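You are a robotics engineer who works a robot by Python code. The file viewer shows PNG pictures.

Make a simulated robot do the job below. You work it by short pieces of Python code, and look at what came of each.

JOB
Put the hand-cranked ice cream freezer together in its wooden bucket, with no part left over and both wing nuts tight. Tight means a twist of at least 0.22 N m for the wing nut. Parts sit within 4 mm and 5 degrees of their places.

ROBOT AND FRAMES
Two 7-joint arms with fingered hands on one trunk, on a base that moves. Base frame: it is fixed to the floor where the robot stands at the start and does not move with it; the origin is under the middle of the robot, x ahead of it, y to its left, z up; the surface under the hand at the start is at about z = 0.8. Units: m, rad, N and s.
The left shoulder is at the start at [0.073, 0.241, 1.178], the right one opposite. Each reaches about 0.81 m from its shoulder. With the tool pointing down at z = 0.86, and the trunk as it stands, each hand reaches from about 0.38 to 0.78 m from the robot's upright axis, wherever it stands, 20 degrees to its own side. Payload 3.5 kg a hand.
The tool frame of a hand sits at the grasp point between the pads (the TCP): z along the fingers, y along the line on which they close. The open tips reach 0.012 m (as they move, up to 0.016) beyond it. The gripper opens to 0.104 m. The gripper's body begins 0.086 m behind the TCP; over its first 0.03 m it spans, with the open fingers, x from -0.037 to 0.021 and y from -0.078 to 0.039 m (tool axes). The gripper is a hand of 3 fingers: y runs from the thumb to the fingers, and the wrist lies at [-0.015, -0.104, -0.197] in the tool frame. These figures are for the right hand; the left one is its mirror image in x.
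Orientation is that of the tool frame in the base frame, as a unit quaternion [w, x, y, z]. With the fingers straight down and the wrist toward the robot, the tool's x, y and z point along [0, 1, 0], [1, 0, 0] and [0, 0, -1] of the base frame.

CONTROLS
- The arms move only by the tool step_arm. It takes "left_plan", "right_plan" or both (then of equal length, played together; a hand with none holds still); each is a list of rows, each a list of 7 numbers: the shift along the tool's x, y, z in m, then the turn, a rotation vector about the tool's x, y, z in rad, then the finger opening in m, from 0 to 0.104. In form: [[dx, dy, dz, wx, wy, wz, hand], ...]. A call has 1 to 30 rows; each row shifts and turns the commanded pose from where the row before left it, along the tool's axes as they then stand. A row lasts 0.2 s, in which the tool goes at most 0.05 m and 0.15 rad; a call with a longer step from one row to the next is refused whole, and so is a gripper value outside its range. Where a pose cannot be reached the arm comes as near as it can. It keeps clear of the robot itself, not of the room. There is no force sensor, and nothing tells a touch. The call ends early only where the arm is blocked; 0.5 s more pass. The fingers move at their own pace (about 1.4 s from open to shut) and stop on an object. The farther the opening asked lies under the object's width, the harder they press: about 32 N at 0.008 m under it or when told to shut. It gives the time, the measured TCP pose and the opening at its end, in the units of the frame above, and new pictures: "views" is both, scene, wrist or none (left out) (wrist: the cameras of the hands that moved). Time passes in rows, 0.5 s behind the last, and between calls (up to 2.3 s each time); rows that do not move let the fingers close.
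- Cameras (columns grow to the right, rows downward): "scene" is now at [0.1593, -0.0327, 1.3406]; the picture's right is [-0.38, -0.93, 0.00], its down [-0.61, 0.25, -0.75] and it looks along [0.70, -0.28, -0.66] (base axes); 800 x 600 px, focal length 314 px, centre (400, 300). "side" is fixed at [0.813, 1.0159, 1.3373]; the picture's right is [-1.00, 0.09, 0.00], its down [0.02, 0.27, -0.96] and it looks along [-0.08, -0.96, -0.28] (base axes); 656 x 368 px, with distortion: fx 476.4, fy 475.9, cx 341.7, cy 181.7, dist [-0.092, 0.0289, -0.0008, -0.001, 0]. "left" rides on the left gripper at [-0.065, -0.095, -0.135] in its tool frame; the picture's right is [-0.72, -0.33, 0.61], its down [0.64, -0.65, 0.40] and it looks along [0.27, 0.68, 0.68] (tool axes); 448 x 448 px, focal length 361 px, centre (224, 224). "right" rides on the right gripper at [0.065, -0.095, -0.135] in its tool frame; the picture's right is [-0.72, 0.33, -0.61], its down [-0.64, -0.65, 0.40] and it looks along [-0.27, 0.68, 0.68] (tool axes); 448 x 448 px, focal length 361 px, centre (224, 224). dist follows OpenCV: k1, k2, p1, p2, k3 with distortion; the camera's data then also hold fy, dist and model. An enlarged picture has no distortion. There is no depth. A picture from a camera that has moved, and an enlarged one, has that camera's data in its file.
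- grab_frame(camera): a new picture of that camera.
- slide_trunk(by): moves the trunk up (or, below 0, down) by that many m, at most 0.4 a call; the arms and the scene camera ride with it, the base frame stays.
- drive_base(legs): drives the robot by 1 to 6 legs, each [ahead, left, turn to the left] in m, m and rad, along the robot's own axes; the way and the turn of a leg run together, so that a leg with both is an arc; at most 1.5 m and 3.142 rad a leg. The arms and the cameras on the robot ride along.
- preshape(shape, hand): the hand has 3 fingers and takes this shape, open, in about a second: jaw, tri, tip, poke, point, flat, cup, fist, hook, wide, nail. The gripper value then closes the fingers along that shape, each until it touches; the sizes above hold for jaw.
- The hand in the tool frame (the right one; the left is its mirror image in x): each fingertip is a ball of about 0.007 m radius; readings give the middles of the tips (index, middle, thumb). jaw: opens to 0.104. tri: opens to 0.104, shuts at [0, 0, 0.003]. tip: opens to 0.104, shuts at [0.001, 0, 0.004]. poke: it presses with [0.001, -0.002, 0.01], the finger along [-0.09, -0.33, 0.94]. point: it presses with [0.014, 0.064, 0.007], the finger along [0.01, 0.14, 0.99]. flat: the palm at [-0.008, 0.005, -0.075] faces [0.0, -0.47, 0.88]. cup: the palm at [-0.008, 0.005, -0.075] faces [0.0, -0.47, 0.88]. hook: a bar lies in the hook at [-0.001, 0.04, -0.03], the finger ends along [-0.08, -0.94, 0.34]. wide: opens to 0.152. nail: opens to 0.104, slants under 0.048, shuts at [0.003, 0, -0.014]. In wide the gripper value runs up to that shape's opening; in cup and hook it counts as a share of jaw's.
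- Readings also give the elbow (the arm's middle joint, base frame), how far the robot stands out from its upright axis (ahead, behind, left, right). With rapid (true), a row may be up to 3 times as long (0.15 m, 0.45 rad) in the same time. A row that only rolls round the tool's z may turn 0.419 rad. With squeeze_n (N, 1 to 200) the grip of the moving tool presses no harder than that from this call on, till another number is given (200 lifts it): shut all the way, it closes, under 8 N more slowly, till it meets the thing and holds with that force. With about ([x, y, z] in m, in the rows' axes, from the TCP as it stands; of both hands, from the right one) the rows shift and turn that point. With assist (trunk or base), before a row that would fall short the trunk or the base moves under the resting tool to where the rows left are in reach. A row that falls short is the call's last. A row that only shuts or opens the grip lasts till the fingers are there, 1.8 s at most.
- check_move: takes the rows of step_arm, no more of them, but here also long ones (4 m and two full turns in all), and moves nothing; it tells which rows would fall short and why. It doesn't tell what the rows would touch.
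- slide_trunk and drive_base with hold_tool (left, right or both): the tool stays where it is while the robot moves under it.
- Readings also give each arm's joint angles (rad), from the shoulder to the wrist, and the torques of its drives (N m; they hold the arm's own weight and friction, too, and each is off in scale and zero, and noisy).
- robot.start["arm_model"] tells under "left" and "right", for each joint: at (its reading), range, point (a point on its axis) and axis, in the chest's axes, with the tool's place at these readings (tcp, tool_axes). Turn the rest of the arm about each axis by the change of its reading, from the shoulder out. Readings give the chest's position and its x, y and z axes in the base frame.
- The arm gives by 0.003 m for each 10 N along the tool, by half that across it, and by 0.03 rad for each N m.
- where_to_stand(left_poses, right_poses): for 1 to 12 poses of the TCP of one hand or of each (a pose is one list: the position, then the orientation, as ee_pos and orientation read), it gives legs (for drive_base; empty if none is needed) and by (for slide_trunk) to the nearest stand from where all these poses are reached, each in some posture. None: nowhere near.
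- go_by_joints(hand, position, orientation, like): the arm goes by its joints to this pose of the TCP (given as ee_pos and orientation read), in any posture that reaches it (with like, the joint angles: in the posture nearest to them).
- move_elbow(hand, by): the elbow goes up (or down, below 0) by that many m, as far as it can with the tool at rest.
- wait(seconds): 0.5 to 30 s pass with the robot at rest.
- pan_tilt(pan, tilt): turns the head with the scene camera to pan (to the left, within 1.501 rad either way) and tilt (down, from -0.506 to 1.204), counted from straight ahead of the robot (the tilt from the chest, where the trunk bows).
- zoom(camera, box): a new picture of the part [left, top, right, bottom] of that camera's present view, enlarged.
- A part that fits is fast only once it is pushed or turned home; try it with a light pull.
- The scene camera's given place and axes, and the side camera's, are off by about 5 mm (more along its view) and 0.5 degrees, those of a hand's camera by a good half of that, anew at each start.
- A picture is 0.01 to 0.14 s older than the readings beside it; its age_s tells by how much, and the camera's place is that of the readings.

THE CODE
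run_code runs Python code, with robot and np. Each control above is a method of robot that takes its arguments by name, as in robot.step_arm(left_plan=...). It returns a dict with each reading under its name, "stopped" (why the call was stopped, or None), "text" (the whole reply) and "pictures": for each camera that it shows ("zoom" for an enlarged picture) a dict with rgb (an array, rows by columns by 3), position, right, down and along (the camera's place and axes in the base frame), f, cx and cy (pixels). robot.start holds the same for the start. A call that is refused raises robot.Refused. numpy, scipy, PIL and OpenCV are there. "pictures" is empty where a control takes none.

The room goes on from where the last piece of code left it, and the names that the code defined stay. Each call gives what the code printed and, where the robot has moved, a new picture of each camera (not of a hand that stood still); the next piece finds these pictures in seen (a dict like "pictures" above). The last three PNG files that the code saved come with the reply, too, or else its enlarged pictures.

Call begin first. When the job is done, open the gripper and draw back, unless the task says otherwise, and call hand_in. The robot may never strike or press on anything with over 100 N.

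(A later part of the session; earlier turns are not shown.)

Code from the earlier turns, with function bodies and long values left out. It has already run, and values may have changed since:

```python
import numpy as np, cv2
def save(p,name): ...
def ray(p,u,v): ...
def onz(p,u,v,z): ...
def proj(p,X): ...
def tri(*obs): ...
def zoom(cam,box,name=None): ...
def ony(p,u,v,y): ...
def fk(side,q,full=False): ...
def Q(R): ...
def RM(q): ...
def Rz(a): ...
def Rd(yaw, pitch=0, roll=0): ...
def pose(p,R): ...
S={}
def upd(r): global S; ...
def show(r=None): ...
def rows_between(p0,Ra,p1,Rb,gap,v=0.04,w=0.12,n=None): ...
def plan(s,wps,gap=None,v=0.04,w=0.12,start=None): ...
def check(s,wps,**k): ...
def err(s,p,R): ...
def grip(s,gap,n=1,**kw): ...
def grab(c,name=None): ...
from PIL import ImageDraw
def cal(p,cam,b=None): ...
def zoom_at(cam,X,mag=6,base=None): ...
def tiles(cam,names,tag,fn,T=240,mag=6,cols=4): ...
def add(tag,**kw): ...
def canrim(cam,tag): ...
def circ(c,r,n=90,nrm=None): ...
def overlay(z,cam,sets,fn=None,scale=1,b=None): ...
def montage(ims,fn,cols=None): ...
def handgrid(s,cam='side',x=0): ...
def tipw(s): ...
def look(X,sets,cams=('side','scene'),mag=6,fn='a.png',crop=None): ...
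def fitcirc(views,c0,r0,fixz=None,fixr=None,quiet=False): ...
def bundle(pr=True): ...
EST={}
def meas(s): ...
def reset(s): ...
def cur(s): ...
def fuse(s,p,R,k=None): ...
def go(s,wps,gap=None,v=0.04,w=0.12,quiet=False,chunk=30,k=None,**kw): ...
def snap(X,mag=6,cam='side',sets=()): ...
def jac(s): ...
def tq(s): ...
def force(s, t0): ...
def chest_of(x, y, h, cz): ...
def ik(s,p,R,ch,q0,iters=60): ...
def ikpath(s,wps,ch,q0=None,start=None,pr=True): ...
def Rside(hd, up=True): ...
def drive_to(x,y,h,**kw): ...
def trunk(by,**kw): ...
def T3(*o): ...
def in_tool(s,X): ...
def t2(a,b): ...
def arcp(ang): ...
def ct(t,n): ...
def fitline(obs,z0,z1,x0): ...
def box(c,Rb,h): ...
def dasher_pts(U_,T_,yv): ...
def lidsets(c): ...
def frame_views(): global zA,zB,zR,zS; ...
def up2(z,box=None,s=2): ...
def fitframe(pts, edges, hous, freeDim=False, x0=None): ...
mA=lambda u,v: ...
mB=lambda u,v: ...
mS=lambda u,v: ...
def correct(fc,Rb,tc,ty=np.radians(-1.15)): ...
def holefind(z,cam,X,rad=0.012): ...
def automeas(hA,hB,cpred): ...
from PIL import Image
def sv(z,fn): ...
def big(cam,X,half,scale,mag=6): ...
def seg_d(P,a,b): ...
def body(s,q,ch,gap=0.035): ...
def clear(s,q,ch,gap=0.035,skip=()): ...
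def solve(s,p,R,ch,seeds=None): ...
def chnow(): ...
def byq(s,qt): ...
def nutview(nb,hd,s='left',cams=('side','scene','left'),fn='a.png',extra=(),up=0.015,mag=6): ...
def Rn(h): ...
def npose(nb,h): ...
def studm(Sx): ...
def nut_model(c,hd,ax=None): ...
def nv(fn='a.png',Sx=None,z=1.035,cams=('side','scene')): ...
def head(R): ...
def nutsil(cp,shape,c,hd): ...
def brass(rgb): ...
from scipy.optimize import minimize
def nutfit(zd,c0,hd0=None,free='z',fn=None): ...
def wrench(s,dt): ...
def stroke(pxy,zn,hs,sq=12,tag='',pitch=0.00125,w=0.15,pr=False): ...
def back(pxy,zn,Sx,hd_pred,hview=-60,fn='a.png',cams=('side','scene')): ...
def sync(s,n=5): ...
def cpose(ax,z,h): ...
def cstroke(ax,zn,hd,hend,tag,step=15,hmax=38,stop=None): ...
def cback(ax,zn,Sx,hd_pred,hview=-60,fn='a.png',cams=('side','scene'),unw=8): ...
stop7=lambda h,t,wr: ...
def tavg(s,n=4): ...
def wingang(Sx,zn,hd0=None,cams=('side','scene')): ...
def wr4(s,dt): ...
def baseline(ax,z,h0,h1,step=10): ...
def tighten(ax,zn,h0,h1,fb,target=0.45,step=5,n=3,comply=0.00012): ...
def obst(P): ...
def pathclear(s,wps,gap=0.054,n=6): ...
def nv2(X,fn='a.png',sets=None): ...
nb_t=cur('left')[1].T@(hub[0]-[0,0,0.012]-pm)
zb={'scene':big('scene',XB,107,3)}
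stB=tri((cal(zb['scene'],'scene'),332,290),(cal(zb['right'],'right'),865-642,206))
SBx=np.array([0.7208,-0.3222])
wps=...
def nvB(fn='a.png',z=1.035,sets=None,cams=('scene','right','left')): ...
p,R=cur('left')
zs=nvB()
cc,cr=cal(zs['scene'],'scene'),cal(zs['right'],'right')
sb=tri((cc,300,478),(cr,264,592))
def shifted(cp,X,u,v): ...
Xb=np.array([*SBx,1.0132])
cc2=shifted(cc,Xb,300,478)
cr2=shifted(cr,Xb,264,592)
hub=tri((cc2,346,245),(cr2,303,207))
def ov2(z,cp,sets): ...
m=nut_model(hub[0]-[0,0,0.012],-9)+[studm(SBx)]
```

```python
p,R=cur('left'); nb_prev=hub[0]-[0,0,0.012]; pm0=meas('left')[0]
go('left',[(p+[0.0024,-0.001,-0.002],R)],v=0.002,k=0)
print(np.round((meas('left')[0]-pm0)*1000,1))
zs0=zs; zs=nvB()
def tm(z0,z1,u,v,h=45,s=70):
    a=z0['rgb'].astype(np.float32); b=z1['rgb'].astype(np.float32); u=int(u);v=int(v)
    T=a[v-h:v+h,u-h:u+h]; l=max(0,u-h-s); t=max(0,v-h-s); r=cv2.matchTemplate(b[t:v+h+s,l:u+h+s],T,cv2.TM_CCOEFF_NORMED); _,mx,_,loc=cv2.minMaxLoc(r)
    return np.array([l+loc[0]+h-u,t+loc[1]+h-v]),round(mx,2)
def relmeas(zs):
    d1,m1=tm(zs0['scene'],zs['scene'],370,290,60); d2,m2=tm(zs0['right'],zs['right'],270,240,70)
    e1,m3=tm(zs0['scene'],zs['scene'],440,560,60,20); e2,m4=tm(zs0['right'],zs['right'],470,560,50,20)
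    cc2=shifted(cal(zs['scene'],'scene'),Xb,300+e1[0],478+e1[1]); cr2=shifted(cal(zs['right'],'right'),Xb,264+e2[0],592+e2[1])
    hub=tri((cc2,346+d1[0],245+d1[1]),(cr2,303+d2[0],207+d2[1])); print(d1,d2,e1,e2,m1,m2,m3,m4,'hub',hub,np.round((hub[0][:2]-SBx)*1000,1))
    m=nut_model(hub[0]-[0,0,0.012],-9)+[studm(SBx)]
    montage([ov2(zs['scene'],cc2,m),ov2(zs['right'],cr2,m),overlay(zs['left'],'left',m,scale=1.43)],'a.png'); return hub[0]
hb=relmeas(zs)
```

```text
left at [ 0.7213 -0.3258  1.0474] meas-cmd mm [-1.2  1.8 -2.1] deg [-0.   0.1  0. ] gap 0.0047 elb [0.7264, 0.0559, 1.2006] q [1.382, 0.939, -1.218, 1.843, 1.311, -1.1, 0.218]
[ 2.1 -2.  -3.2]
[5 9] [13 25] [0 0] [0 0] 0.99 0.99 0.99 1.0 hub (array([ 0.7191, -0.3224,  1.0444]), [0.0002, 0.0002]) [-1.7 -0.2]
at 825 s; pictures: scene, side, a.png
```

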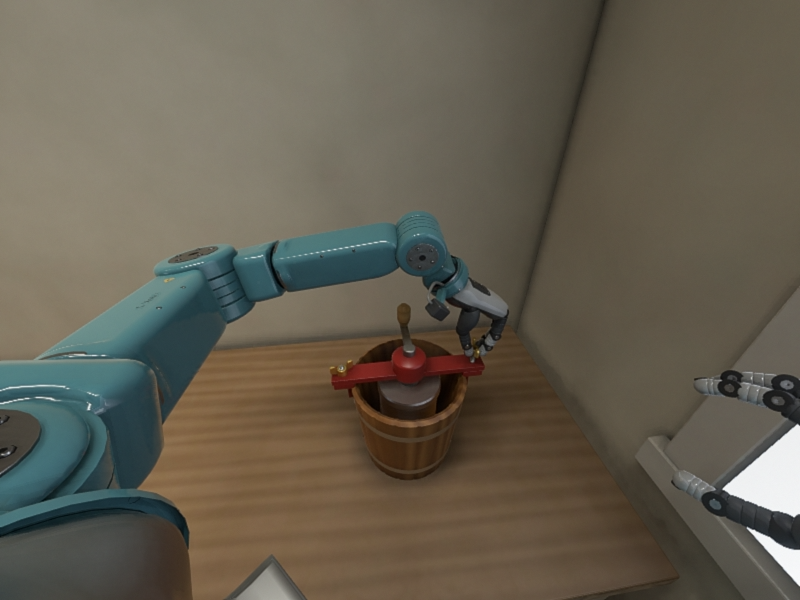

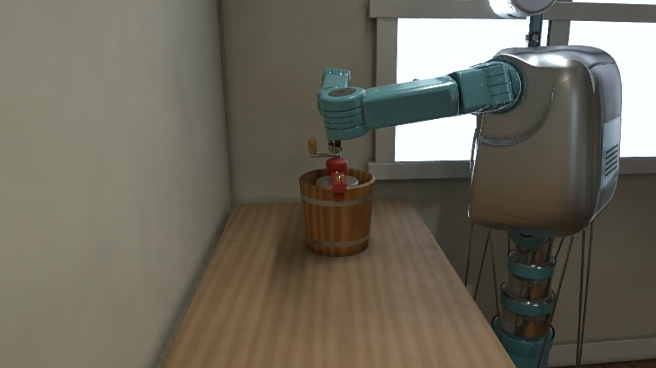

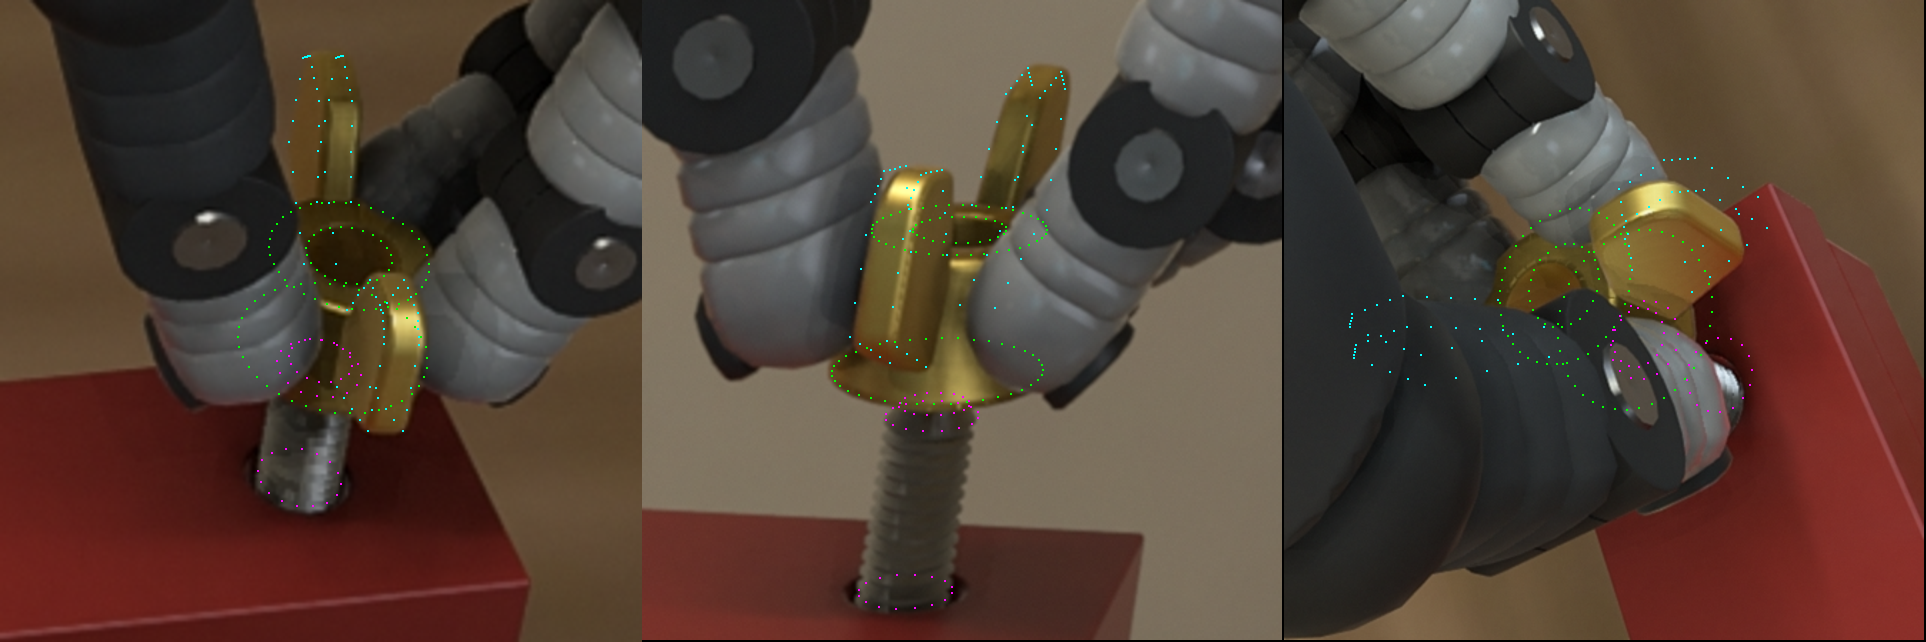

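```python
p,R=cur('left')
go('left',[(p+[0.0013,0.0001,-0.001],R)],v=0.002,k=0,quiet=True); t0=tq('left')
zs=nvB(); hb=relmeas(zs)
for i in range(16):
    p,R=cur('left')
    go('left',[(p+[0,0,-0.0012],R)],v=0.002,k=0,quiet=True)
    f=force('left',t0); print(i,cur('left')[0],meas('left')[0],'F',np.round(f,1),S['left_finger_gap'])
    if f[2]>3 or np.linalg.norm(f[:2])>5: break
zs=nvB('b.png')
```

```text
[-4 -3] [19 26] [0 0] [0 0] 0.99 0.99 0.96 1.0 hub (array([ 0.7216, -0.3225,  1.0436]), [0.0002, 0.0002]) [ 0.8 -0.3]
0 [ 0.7226 -0.3257  1.0452] [ 0.7219 -0.3246  1.0438] F [-0.3  0.6  0.5] 0.0047
1 [ 0.7226 -0.3257  1.044 ] [ 0.7207 -0.3244  1.0425] F [-0.5  0.2  0.2] 0.0047
2 [ 0.7226 -0.3257  1.0428] [ 0.7215 -0.3258  1.0408] F [-0.6  0.5  1.1] 0.0047
3 [ 0.7226 -0.3257  1.0416] [ 0.7224 -0.3261  1.0414] F [-1.7  0.3  1.3] 0.0047
4 [ 0.7226 -0.3257  1.0404] [ 0.7225 -0.3262  1.0414] F [-2.3  1.   2.5] 0.0043
5 [ 0.7226 -0.3257  1.0392] [ 0.7227 -0.3261  1.0411] F [-2.9  1.5  4.2] 0.0043
at 828 s; pictures: scene, left, side, a.png, b.png
```

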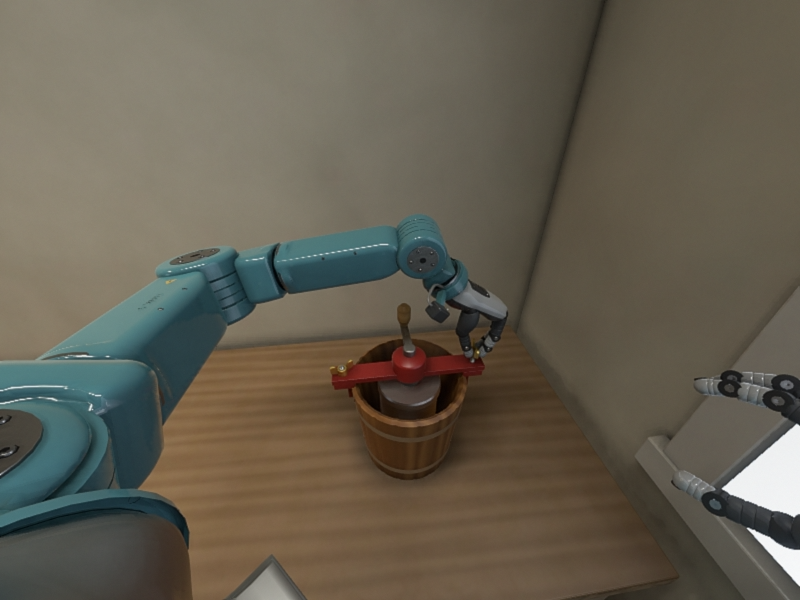

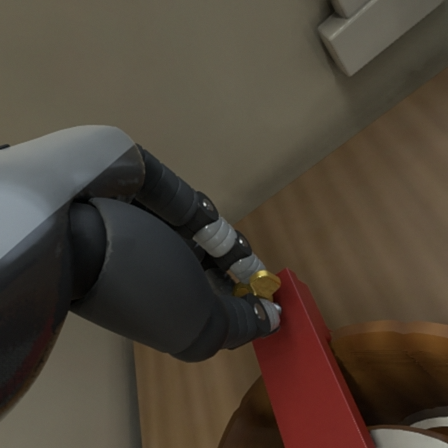

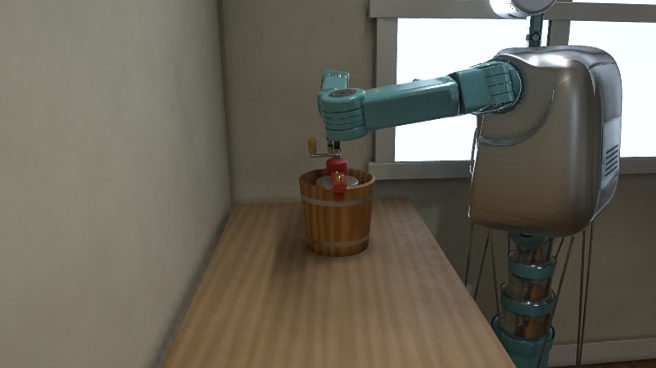

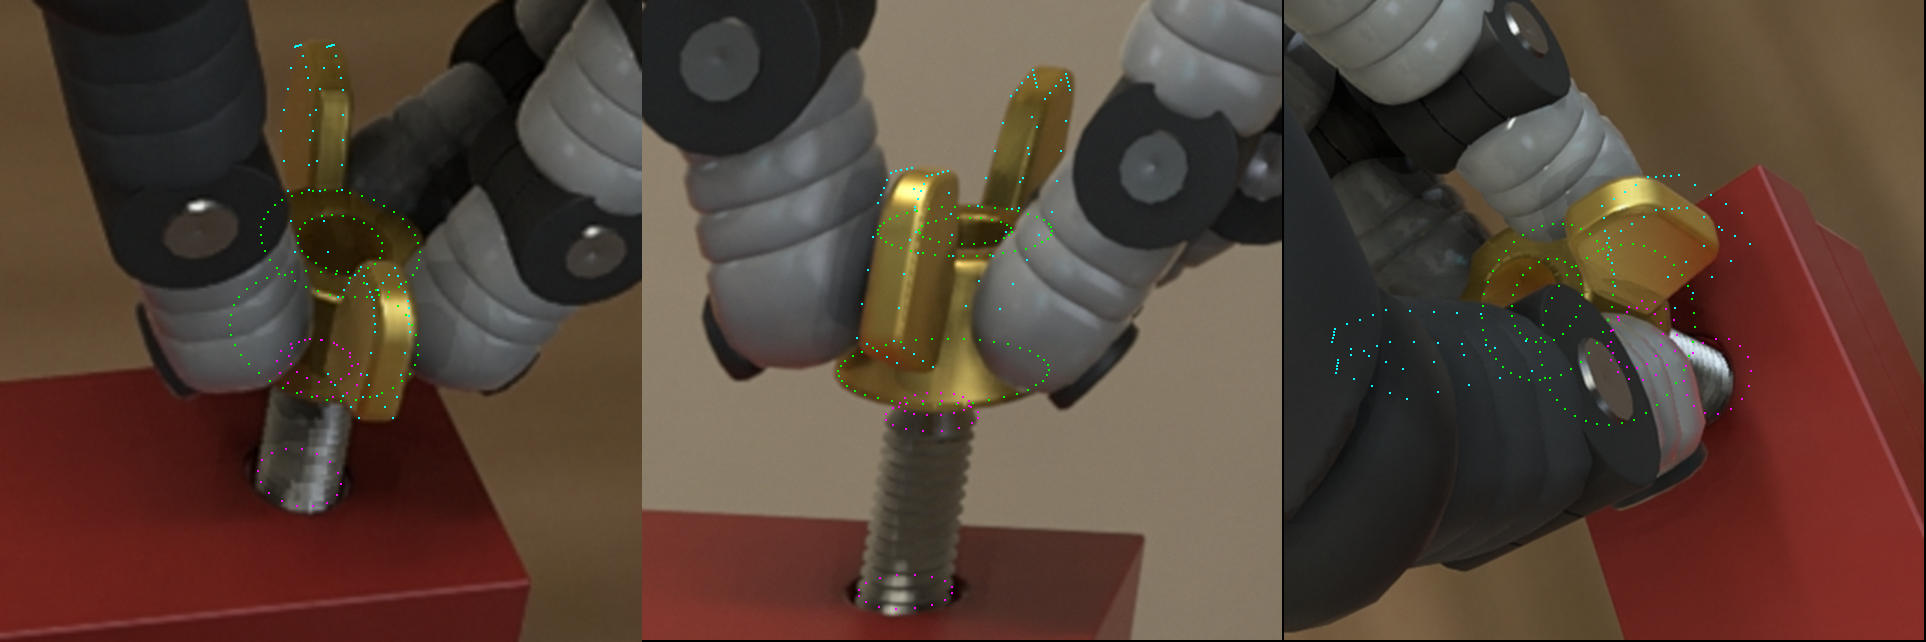

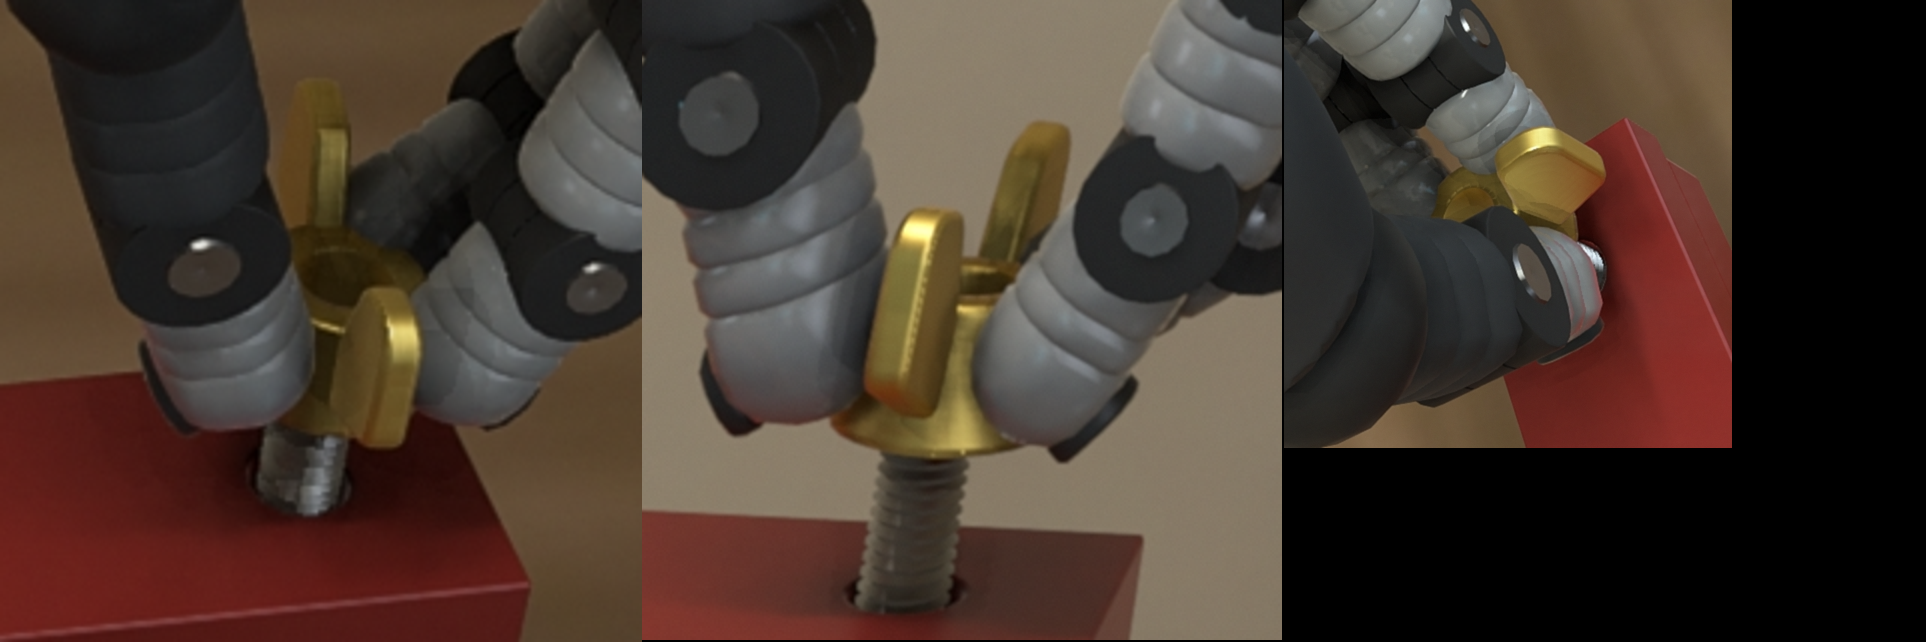

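```python
p,R=cur('left')
go('left',[(p+[-0.0012,0.0006,0.0012],R)],v=0.002,k=0,quiet=True); f=force('left',t0); print(meas('left')[0],np.round(f,1))
for i in range(14):
    p,R=cur('left'); d=np.r_[np.clip(0.00015*f[:2],-0.0004,0.0004) if np.linalg.norm(f[:2])>1.3 else [0,0],-0.001 if f[2]<3 else 0]
    go('left',[(p+d,R)],v=0.002,k=0,quiet=True)
    f=force('left',t0); print(i,cur('left')[0],meas('left')[0],'F',np.round(f,1),S['left_finger_gap'])
    if (f[2]>3 and np.linalg.norm(f[:2])<1.5) or f[2]>5: break
zs=nvB('a.png')
```

```text
[ 0.7211 -0.3241  1.0385] [-0.3 -0.4 -0.3]
0 [ 0.7214 -0.3251  1.0394] [ 0.7213 -0.3237  1.0376] F [-0.7 -0.4 -0.2] 0.0043
1 [ 0.7214 -0.3251  1.0384] [ 0.722  -0.3245  1.0369] F [-0.6 -0.1  0.1] 0.0043
2 [ 0.7214 -0.3251  1.0374] [ 0.7218 -0.3243  1.0362] F [-0.5 -1.6 -0.6] 0.0043
3 [ 0.7213 -0.3254  1.0364] [ 0.7216 -0.3236  1.0352] F [-0.5  0.6  0.6] 0.0043
4 [ 0.7213 -0.3254  1.0354] [ 0.7212 -0.3247  1.0338] F [-0.3 -0.4 -0.1] 0.0043
5 [ 0.7213 -0.3254  1.0344] [ 0.7207 -0.3242  1.0338] F [-0.7  1.9  0.3] 0.0038
6 [ 0.7212 -0.3251  1.0334] [ 0.7223 -0.3247  1.0324] F [-0.4  1.  -0.2] 0.0038
7 [ 0.7212 -0.3251  1.0324] [ 0.7222 -0.3246  1.0323] F [-0.6  0.5  1. ] 0.0038
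8 [ 0.7212 -0.3251  1.0314] [ 0.7222 -0.3246  1.032 ] F [-0.2  0.5  3.8] 0.0038
at 833 s; pictures: scene, left, side, a.png
```

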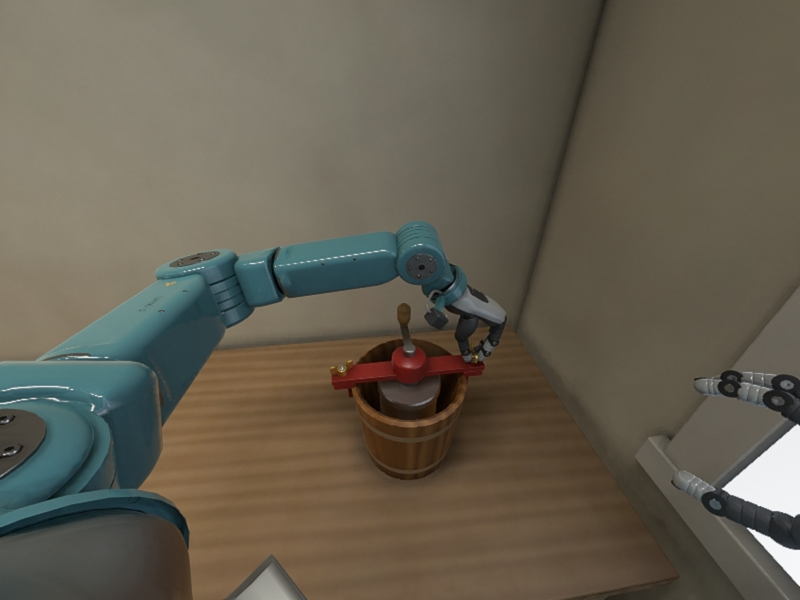

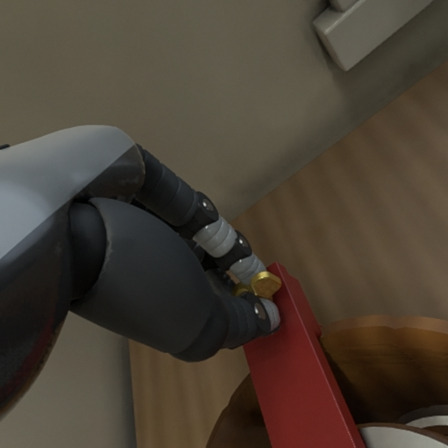

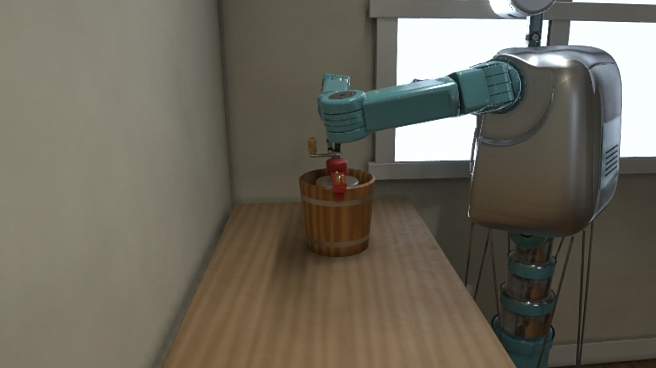

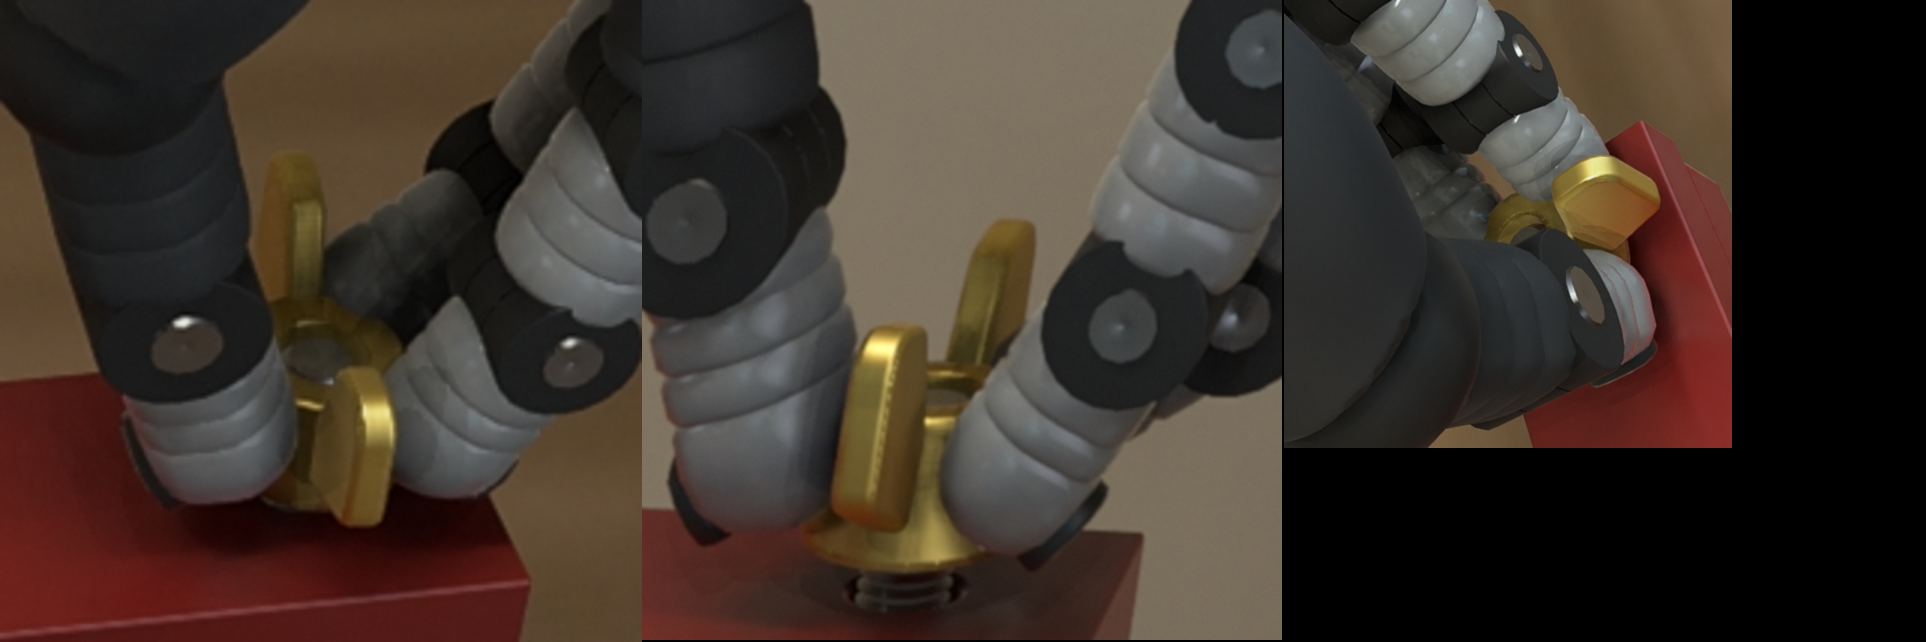

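```python
off=np.array([0.0036,-0.002,0]); p,R=cur('left'); axB=p+R@off; print(axB, meas('left')[0]+R@off)
def apose(ax,h,dz=0): return (ax-Rn(h)@off+[0,0,dz],Rn(h))
def arc(ax,h0,h1,dz=0,step=8): 
    n=int(np.ceil(abs(h1-h0)/step)); return [apose(ax,h0+(h1-h0)*i/n,dz) for i in range(1,n+1)]
go('left',[apose(axB,-85,0.001)]+arc(axB,-85,-40,0.001),w=0.15,k=0)
go('left',[apose(axB,-40,-0.0003)],k=0)
for a,b in((-40,-75),(-75,-110),(-110,-148)):
    go('left',arc(axB,a,b,-0.0006),w=0.15,k=0); print(tq('left'),S['left_fingertips'])
zs=nvB('a.png'); t0=tq('left')
for dz in (0.0015,0.0035,0.005):
    go('left',[apose(axB,-148,dz)],k=0,quiet=True); print(meas('left')[0],np.round(force('left',t0),1))
zs=nvB('b.png')
```

```text
[ 0.7246 -0.3228  1.0314] [ 0.7256 -0.3223  1.032 ]
left at [ 0.7239 -0.3268  1.0324] meas-cmd mm [-2.7 -0.8  0.6] deg [-0.3  0.  -0.6] gap 0.0051 elb [0.7268, 0.0193, 1.1875] q [1.375, 0.81, -1.271, 1.977, 0.813, -1.494, 1.206]
left at [ 0.7239 -0.3268  1.0311] meas-cmd mm [-3.  -1.1  1.8] deg [-0.3 -0.1 -0.6] gap 0.0035 elb [0.7268, 0.0193, 1.1875] q [1.375, 0.81, -1.271, 1.977, 0.812, -1.496, 1.206]
left at [ 0.7217 -0.3256  1.0308] meas-cmd mm [-1.2  1.6 -0. ] deg [-0.2 -0.1 -0.1] gap 0.003 elb [0.7274, 0.0573, 1.1968] q [1.367, 0.937, -1.253, 1.895, 1.145, -1.108, 0.476]
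[ 9.93  2.42  5.06 -0.57  0.04  0.27 -0.03] [[-0.0064, 0.0054, 0.004], [0.0115, 0.0084, 0.0045], [-0.0023, -0.0111, 0.0032]]
left at [ 0.7206 -0.3234  1.0308] meas-cmd mm [-1.   0.   0.1] deg [-0.2 -0.1 -0.3] gap 0.0043 elb [0.7256, 0.0461, 1.1983] q [1.367, 0.895, -1.216, 1.644, 1.662, -1.107, -0.454]
[10.9   2.78  5.06 -0.68 -0.04  0.21 -0.08] [[-0.0062, 0.0046, 0.0026], [0.0115, 0.0084, 0.0045], [-0.0031, -0.0092, 0.002]]
left at [ 0.721  -0.3208  1.0308] meas-cmd mm [-1.2  2.3 -0.2] deg [-0.4 -0.   0. ] gap 0.0044 elb [0.7198, -0.0167, 1.1925] q [1.391, 0.693, -1.157, 1.257, 1.911, -1.513, -1.241]
[13.82  1.44  4.33 -0.28 -0.19  0.43 -0.16] [[-0.0062, 0.0046, 0.0026], [0.0108, 0.0088, 0.0042], [-0.0031, -0.0092, 0.002]]
[ 0.7199 -0.3186  1.0307] [-1.5  1.2 -1.9]
[ 0.7199 -0.3186  1.0308] [-0.6  0.4 -5.2]
[ 0.7199 -0.3186  1.0311] [-0.   0.1 -6.7]
at 841 s; pictures: scene, left, side, a.png, b.png
```

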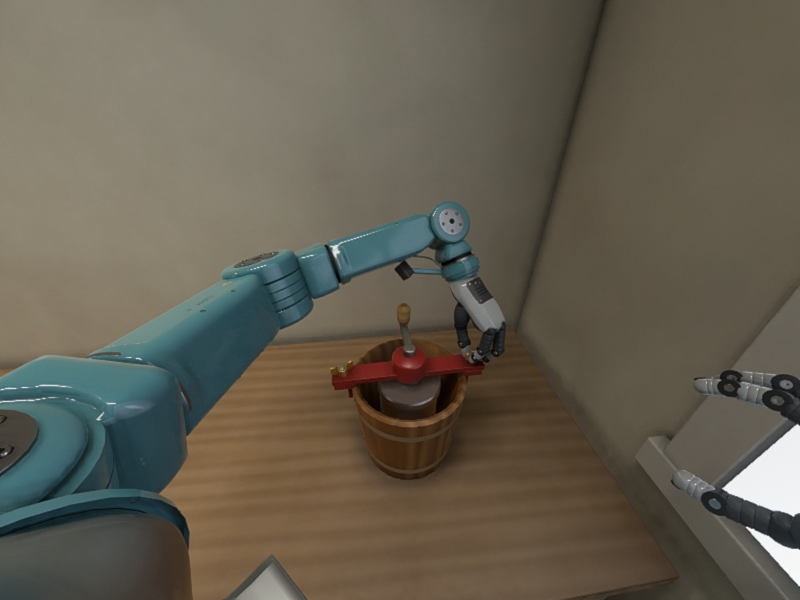

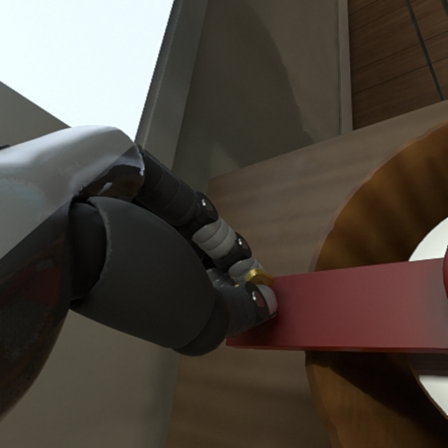

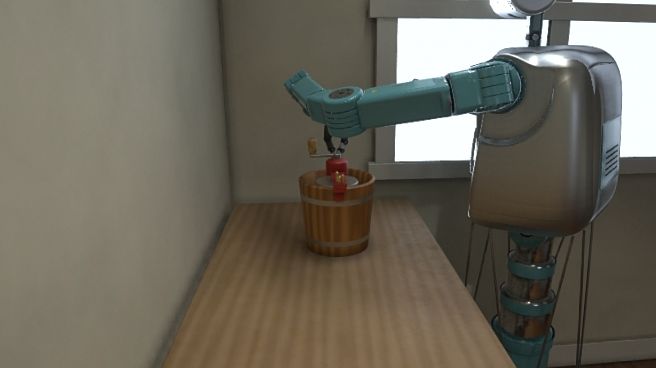

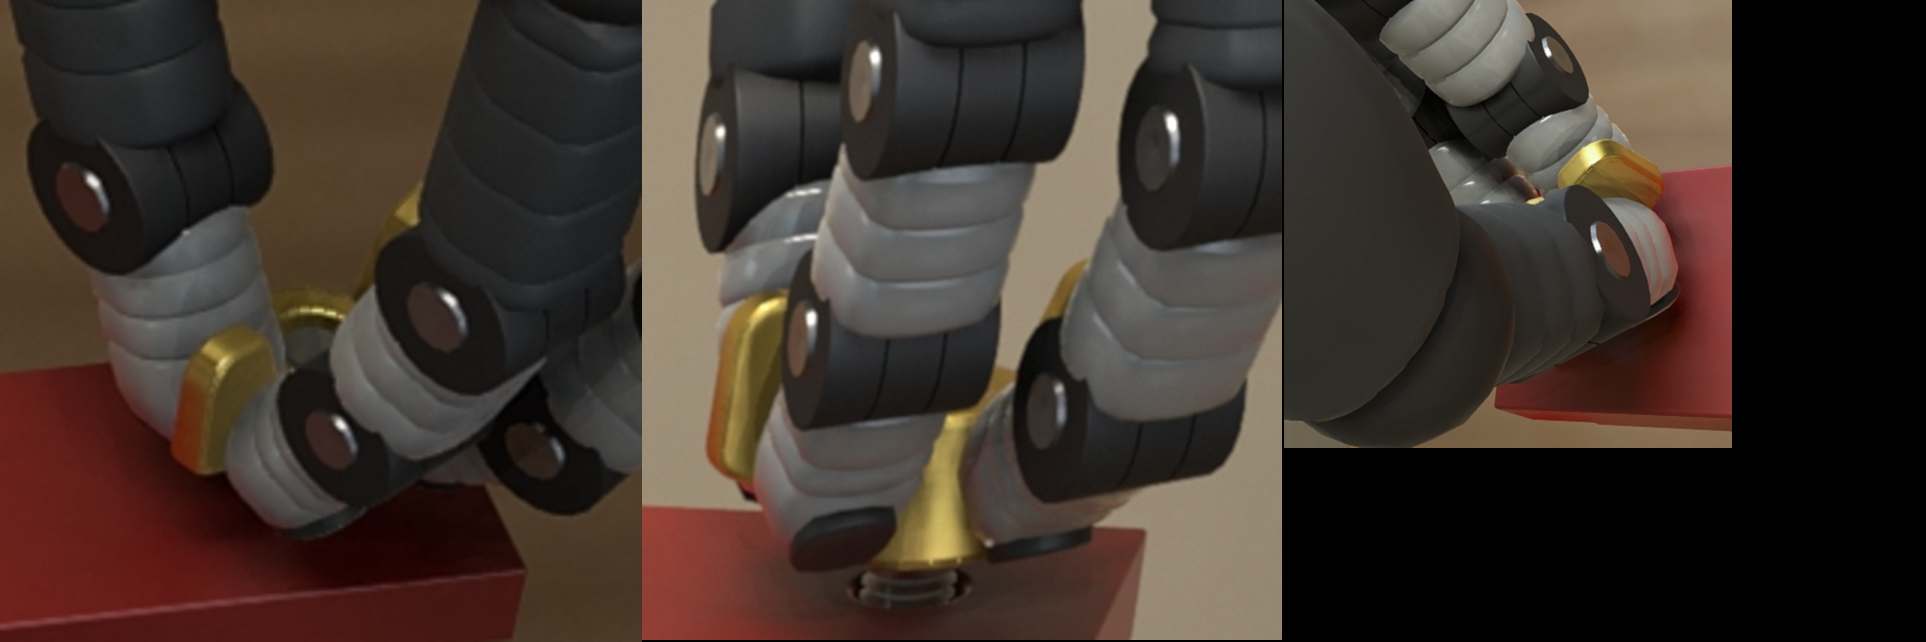

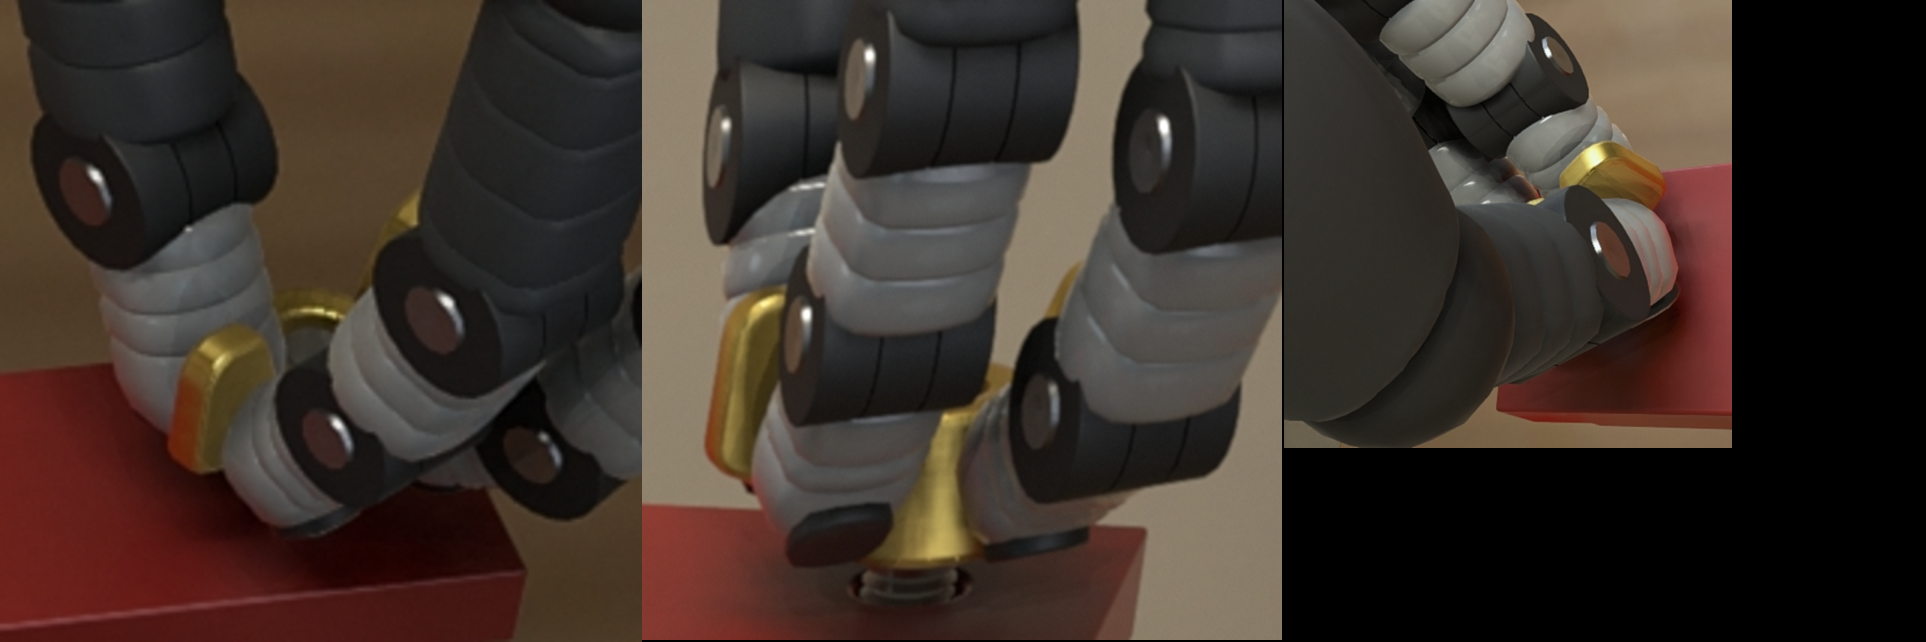

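```python
go('left',[apose(axB,-148,0.001)],k=0,quiet=True)
grip('left',0.03,squeeze_n=10)
p,R=cur('left')
go('left',[(p+[0,0,0.025],R)],v=0.008,k=0)
go('left',[cpose([0.7222,-0.3222],1.056,-90)],gap=0.021,w=0.15,v=0.008,k=0,squeeze_n=40)
sync('left',5)
zs=nvB('a.png',z=1.03,cams=('scene','right'))
hdn,cn,s_=nutfit(zs,[*SBx,1.018],None,fn='b.png'); print(hdn,cn,s_)
```

```text
left gap 0.0299 tips [[-0.0054, 0.022, 0.0043], [0.0102, 0.0226, 0.0036], [-0.0003, -0.024, 0.0024]] pos [0.721, -0.3205, 1.0309]
left at [ 0.721  -0.3208  1.0574] meas-cmd mm [-1.8 -0.  -2.4] deg [ 0.  -0.2 -0.2] gap 0.0306 elb [0.7211, -0.0176, 1.207] q [1.454, 0.686, -1.176, 1.25, 1.939, -1.545, -1.21]
left at [ 0.7252 -0.3222  1.056 ] meas-cmd mm [ 0.1  0.2 -2.1] deg [ 0.1 -0.2  0.2] gap 0.0202 elb [0.7298, 0.0606, 1.2135] q [1.438, 0.953, -1.258, 1.803, 1.421, -1.08, 0.077]
sync [ 0.725  -0.3215  1.0538] sd [0.6 1.1 0.7]
122.34383256177165 [ 0.7226 -0.3229  1.0181] 0.3659746829843049
at 849 s; pictures: scene, left, side, a.png, b.png
```

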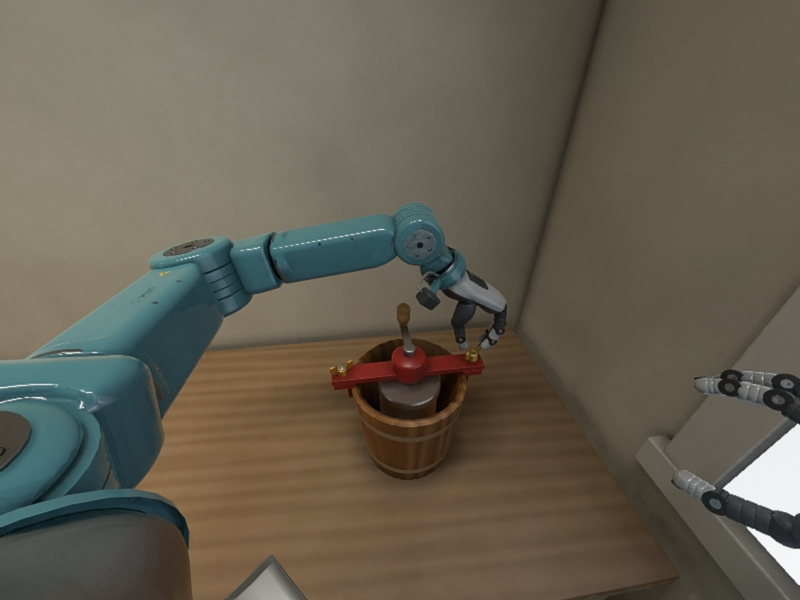

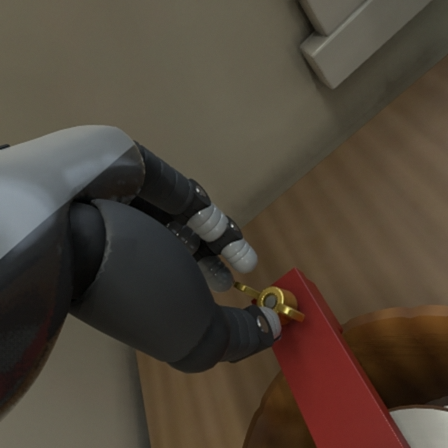

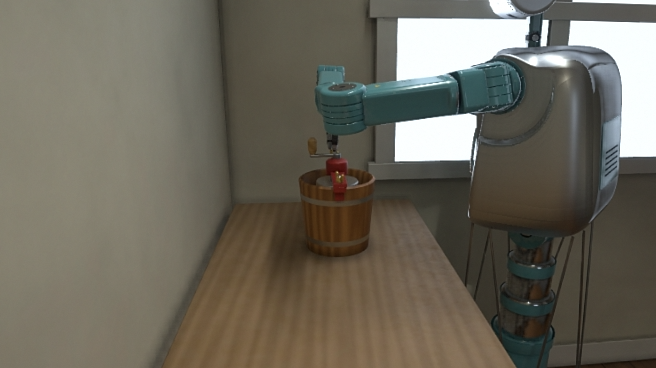

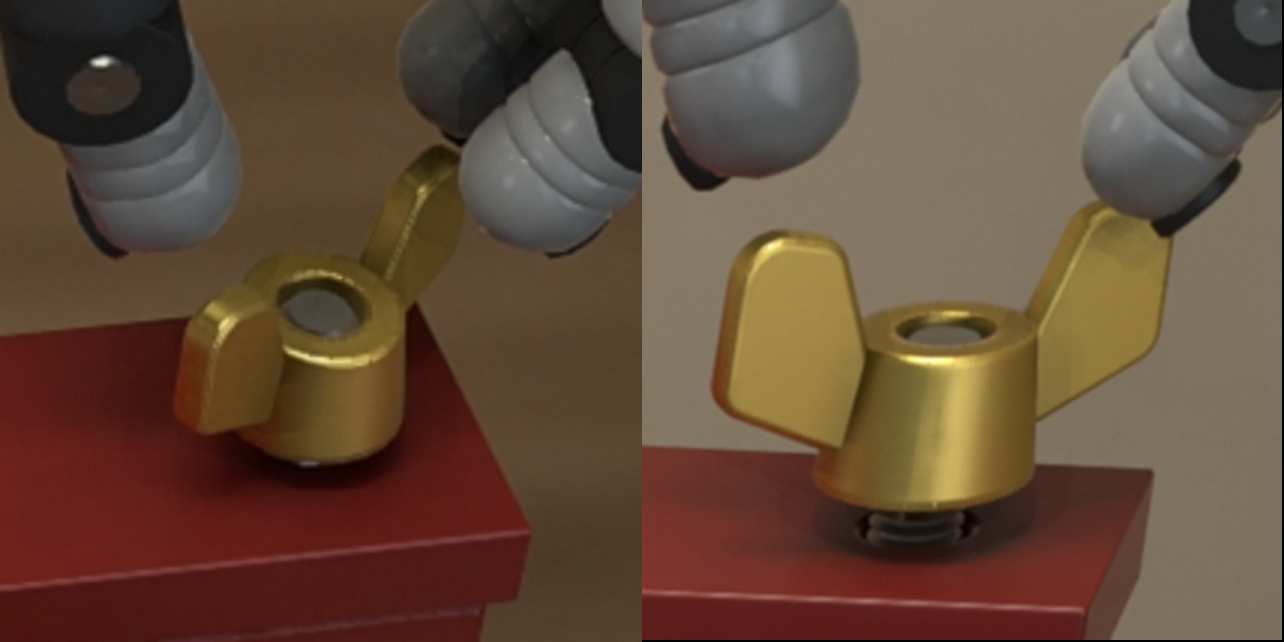

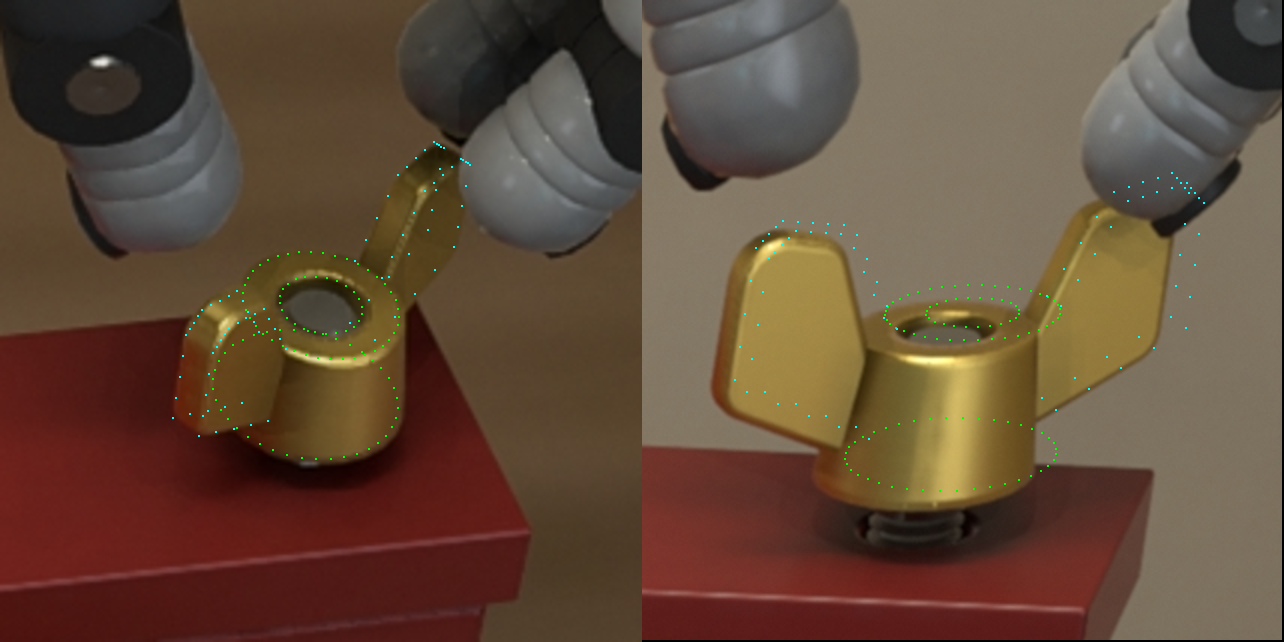

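```python
Xh=np.array([0.7215,-0.3225,1.030])
cc2=shifted(cal(zs['scene'],'scene'),Xh,322,307); cr2=shifted(cal(zs['right'],'right'),Xh,304,329)
vi=tri((cc2,525,190),(cr2,508,150)); vt_=tri((cc2,173,183),(cr2,138,100)); print(vi,vt_, np.round(((vi[0]+vt_[0])/2-Xh)*1000,1))
print(np.round(tipw('left'),4), cur('left')[0], onz(cal(zs['scene'],'scene'),322,307,1.030))
zl=zoom_at('left',Xh,mag=3); zl['cam']='left'; overlay(zl,'left',nut_model(Xh-[0,0,0.012],123)+[np.array(tipw('left'))],'a.png',scale=1.5)
```

```text
(array([ 0.7165, -0.3386,  1.0475]), [0.0001, 0.0001]) (array([ 0.7215, -0.3051,  1.0487]), [0.0, 0.0]) [-2.5  0.7 18.1]
[[ 0.7193 -0.3396  1.0498]
 [ 0.7361 -0.3386  1.0492]
 [ 0.7242 -0.3039  1.0504]] [ 0.725  -0.3215  1.0538] [ 0.7225 -0.3229  1.03  ]
at 849 s; pictures: a.png
```

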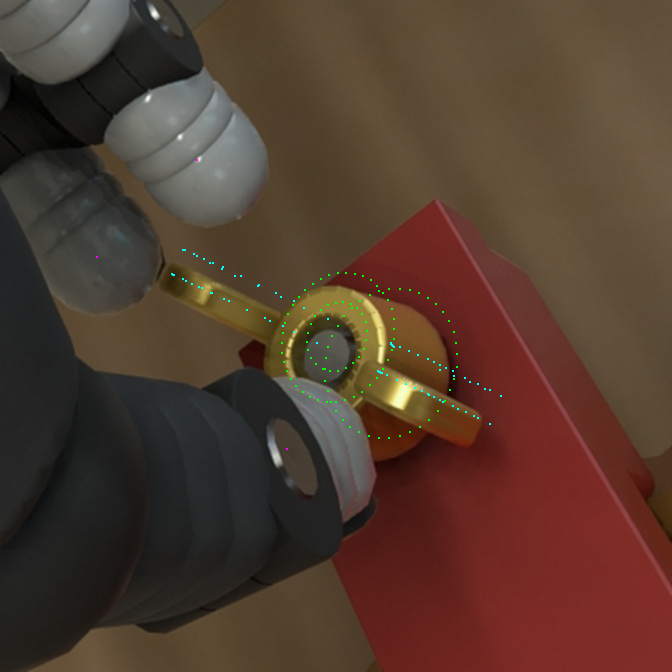

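```python
AXb=np.array([0.7243,-0.3224]); XYb=np.array([0.7226,-0.3229])
def fitB(z0,hd0=None,fn='a.png'):
    zd=nvB(fn,z=1.03,cams=('scene','right')); cp=cal(zd['scene'],'scene'); m=brass(zd['scene']['rgb'])
    def sc(x):
        M=nutsil(cp,m.shape,np.array([XYb[0],XYb[1]+x[2]*1e-3,z0+x[1]*1e-3]),x[0]); return -(M&m).sum()/max(1,(M|m).sum())
    h=min(np.arange(0,180,6),key=lambda h_:sc([h_,0,0]))
    r=minimize(sc,[h,0,0],method='Nelder-Mead',options=dict(initial_simplex=np.array([[h,0,0],[h+4,0,0],[h,-0.7,0],[h,0,0.7]]),xatol=0.03,fatol=1e-4,maxfev=150))
    print('NUT hd',round(r.x[0]%180,1),'z',round(z0+r.x[1]*1e-3,4),'dy',round(r.x[2],1),'iou',round(-r.fun,2)); return r.x[0]%180,z0+r.x[1]*1e-3,zd
def runB(hd,zn,hend=-150,step=30,hmax=49,guard=-0.2,pr=False):
    global AXb
    h0=(hd+55-hmax)%180+hmax-180
    p,R=cur('left')
    go('left',[cpose(AXb,zn+0.037,head(R)),cpose(AXb,zn+0.037,h0)],v=0.01,w=0.2,k=0,quiet=True); t0=tq('left')
    go('left',[cpose(AXb,zn+0.018,h0)],v=0.008,k=0,quiet=True)
    f=force('left',t0); print('start',round(h0,1),'F',np.round(f,1),'elb',S['left_elbow'],clear('left',S['left_joint angles'],chnow(),0.021,skip=[('bar','fing'),('bar','thumb')])[0])
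    if f[2]>5: return False
    E=[];T7=[];ok=True
    for h in [h for h in np.arange(hend,50,step)[::-1] if h<h0-3]:
        r=go('left',[cpose(AXb,zn+0.018,h)],w=0.12,k=0,quiet=True); E.append(meas('left')[0]-cur('left')[0]); T7.append(tq('left')[6])
        if r['stopped'] or T7[-1]<guard: ok=False; break
    print('  to',h,'t7',T7,'mean err',np.round(np.mean(E,0)*1000,1),clear('left',S['left_joint angles'],chnow(),0.021,skip=[('bar','fing'),('bar','thumb')])[0])
    if ok: EST['left'][0]=EST['left'][0]+0.7*np.mean(E,0)
    return ok
def backB(zn,unw=8):
    p,R=cur('left'); h=head(R)
    go('left',[cpose(AXb,p[2],h+unw),cpose(AXb,zn+0.042,h+unw),cpose(AXb,zn+0.042,-90)],v=0.012,w=0.2,k=0,quiet=True)
hdn,zn,zd=fitB(1.018); ims=[Image.fromarray(zd['right']['rgb'])]
for i in range(2):
    ok=runB(hdn,zn,step=20); backB(zn); hdn,zn,zd=fitB(zn-0.0006); ims.append(Image.fromarray(zd['right']['rgb']))
    if not ok: break
montage(ims,'b.png')
```

```text
code171:5: RuntimeWarning: overflow encountered in scalar negative
  M=nutsil(cp,m.shape,np.array([XYb[0],XYb[1]+x[2]*1e-3,z0+x[1]*1e-3]),x[0]); return -(M&m).sum()/max(1,(M|m).sum())
NUT hd 46.5 z 1.012 dy -12.6 iou -224407484899510.28
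start -78.5 F [2.6 0.2 1.5] elb [0.7253, 0.0638, 1.2033] (0.046, 'housing', 'thumb')
  to -150 t7 [np.float64(0.05), np.float64(0.08), np.float64(0.12), np.float64(0.07)] mean err [0.7 0.8 1.2] (0.039, 'crank', 'cam')
NUT hd 61.8 z 0.9895 dy 5.2 iou -0.0
start -63.2 F [-0.8  4.4 30.8] elb [0.7252, 0.0569, 1.2058] (0.048, 'bucket', 'fing')
NUT hd 18.0 z 0.9889 dy 0.0 iou -0.0
at 861 s; pictures: scene, left, side, a.png, b.png
```

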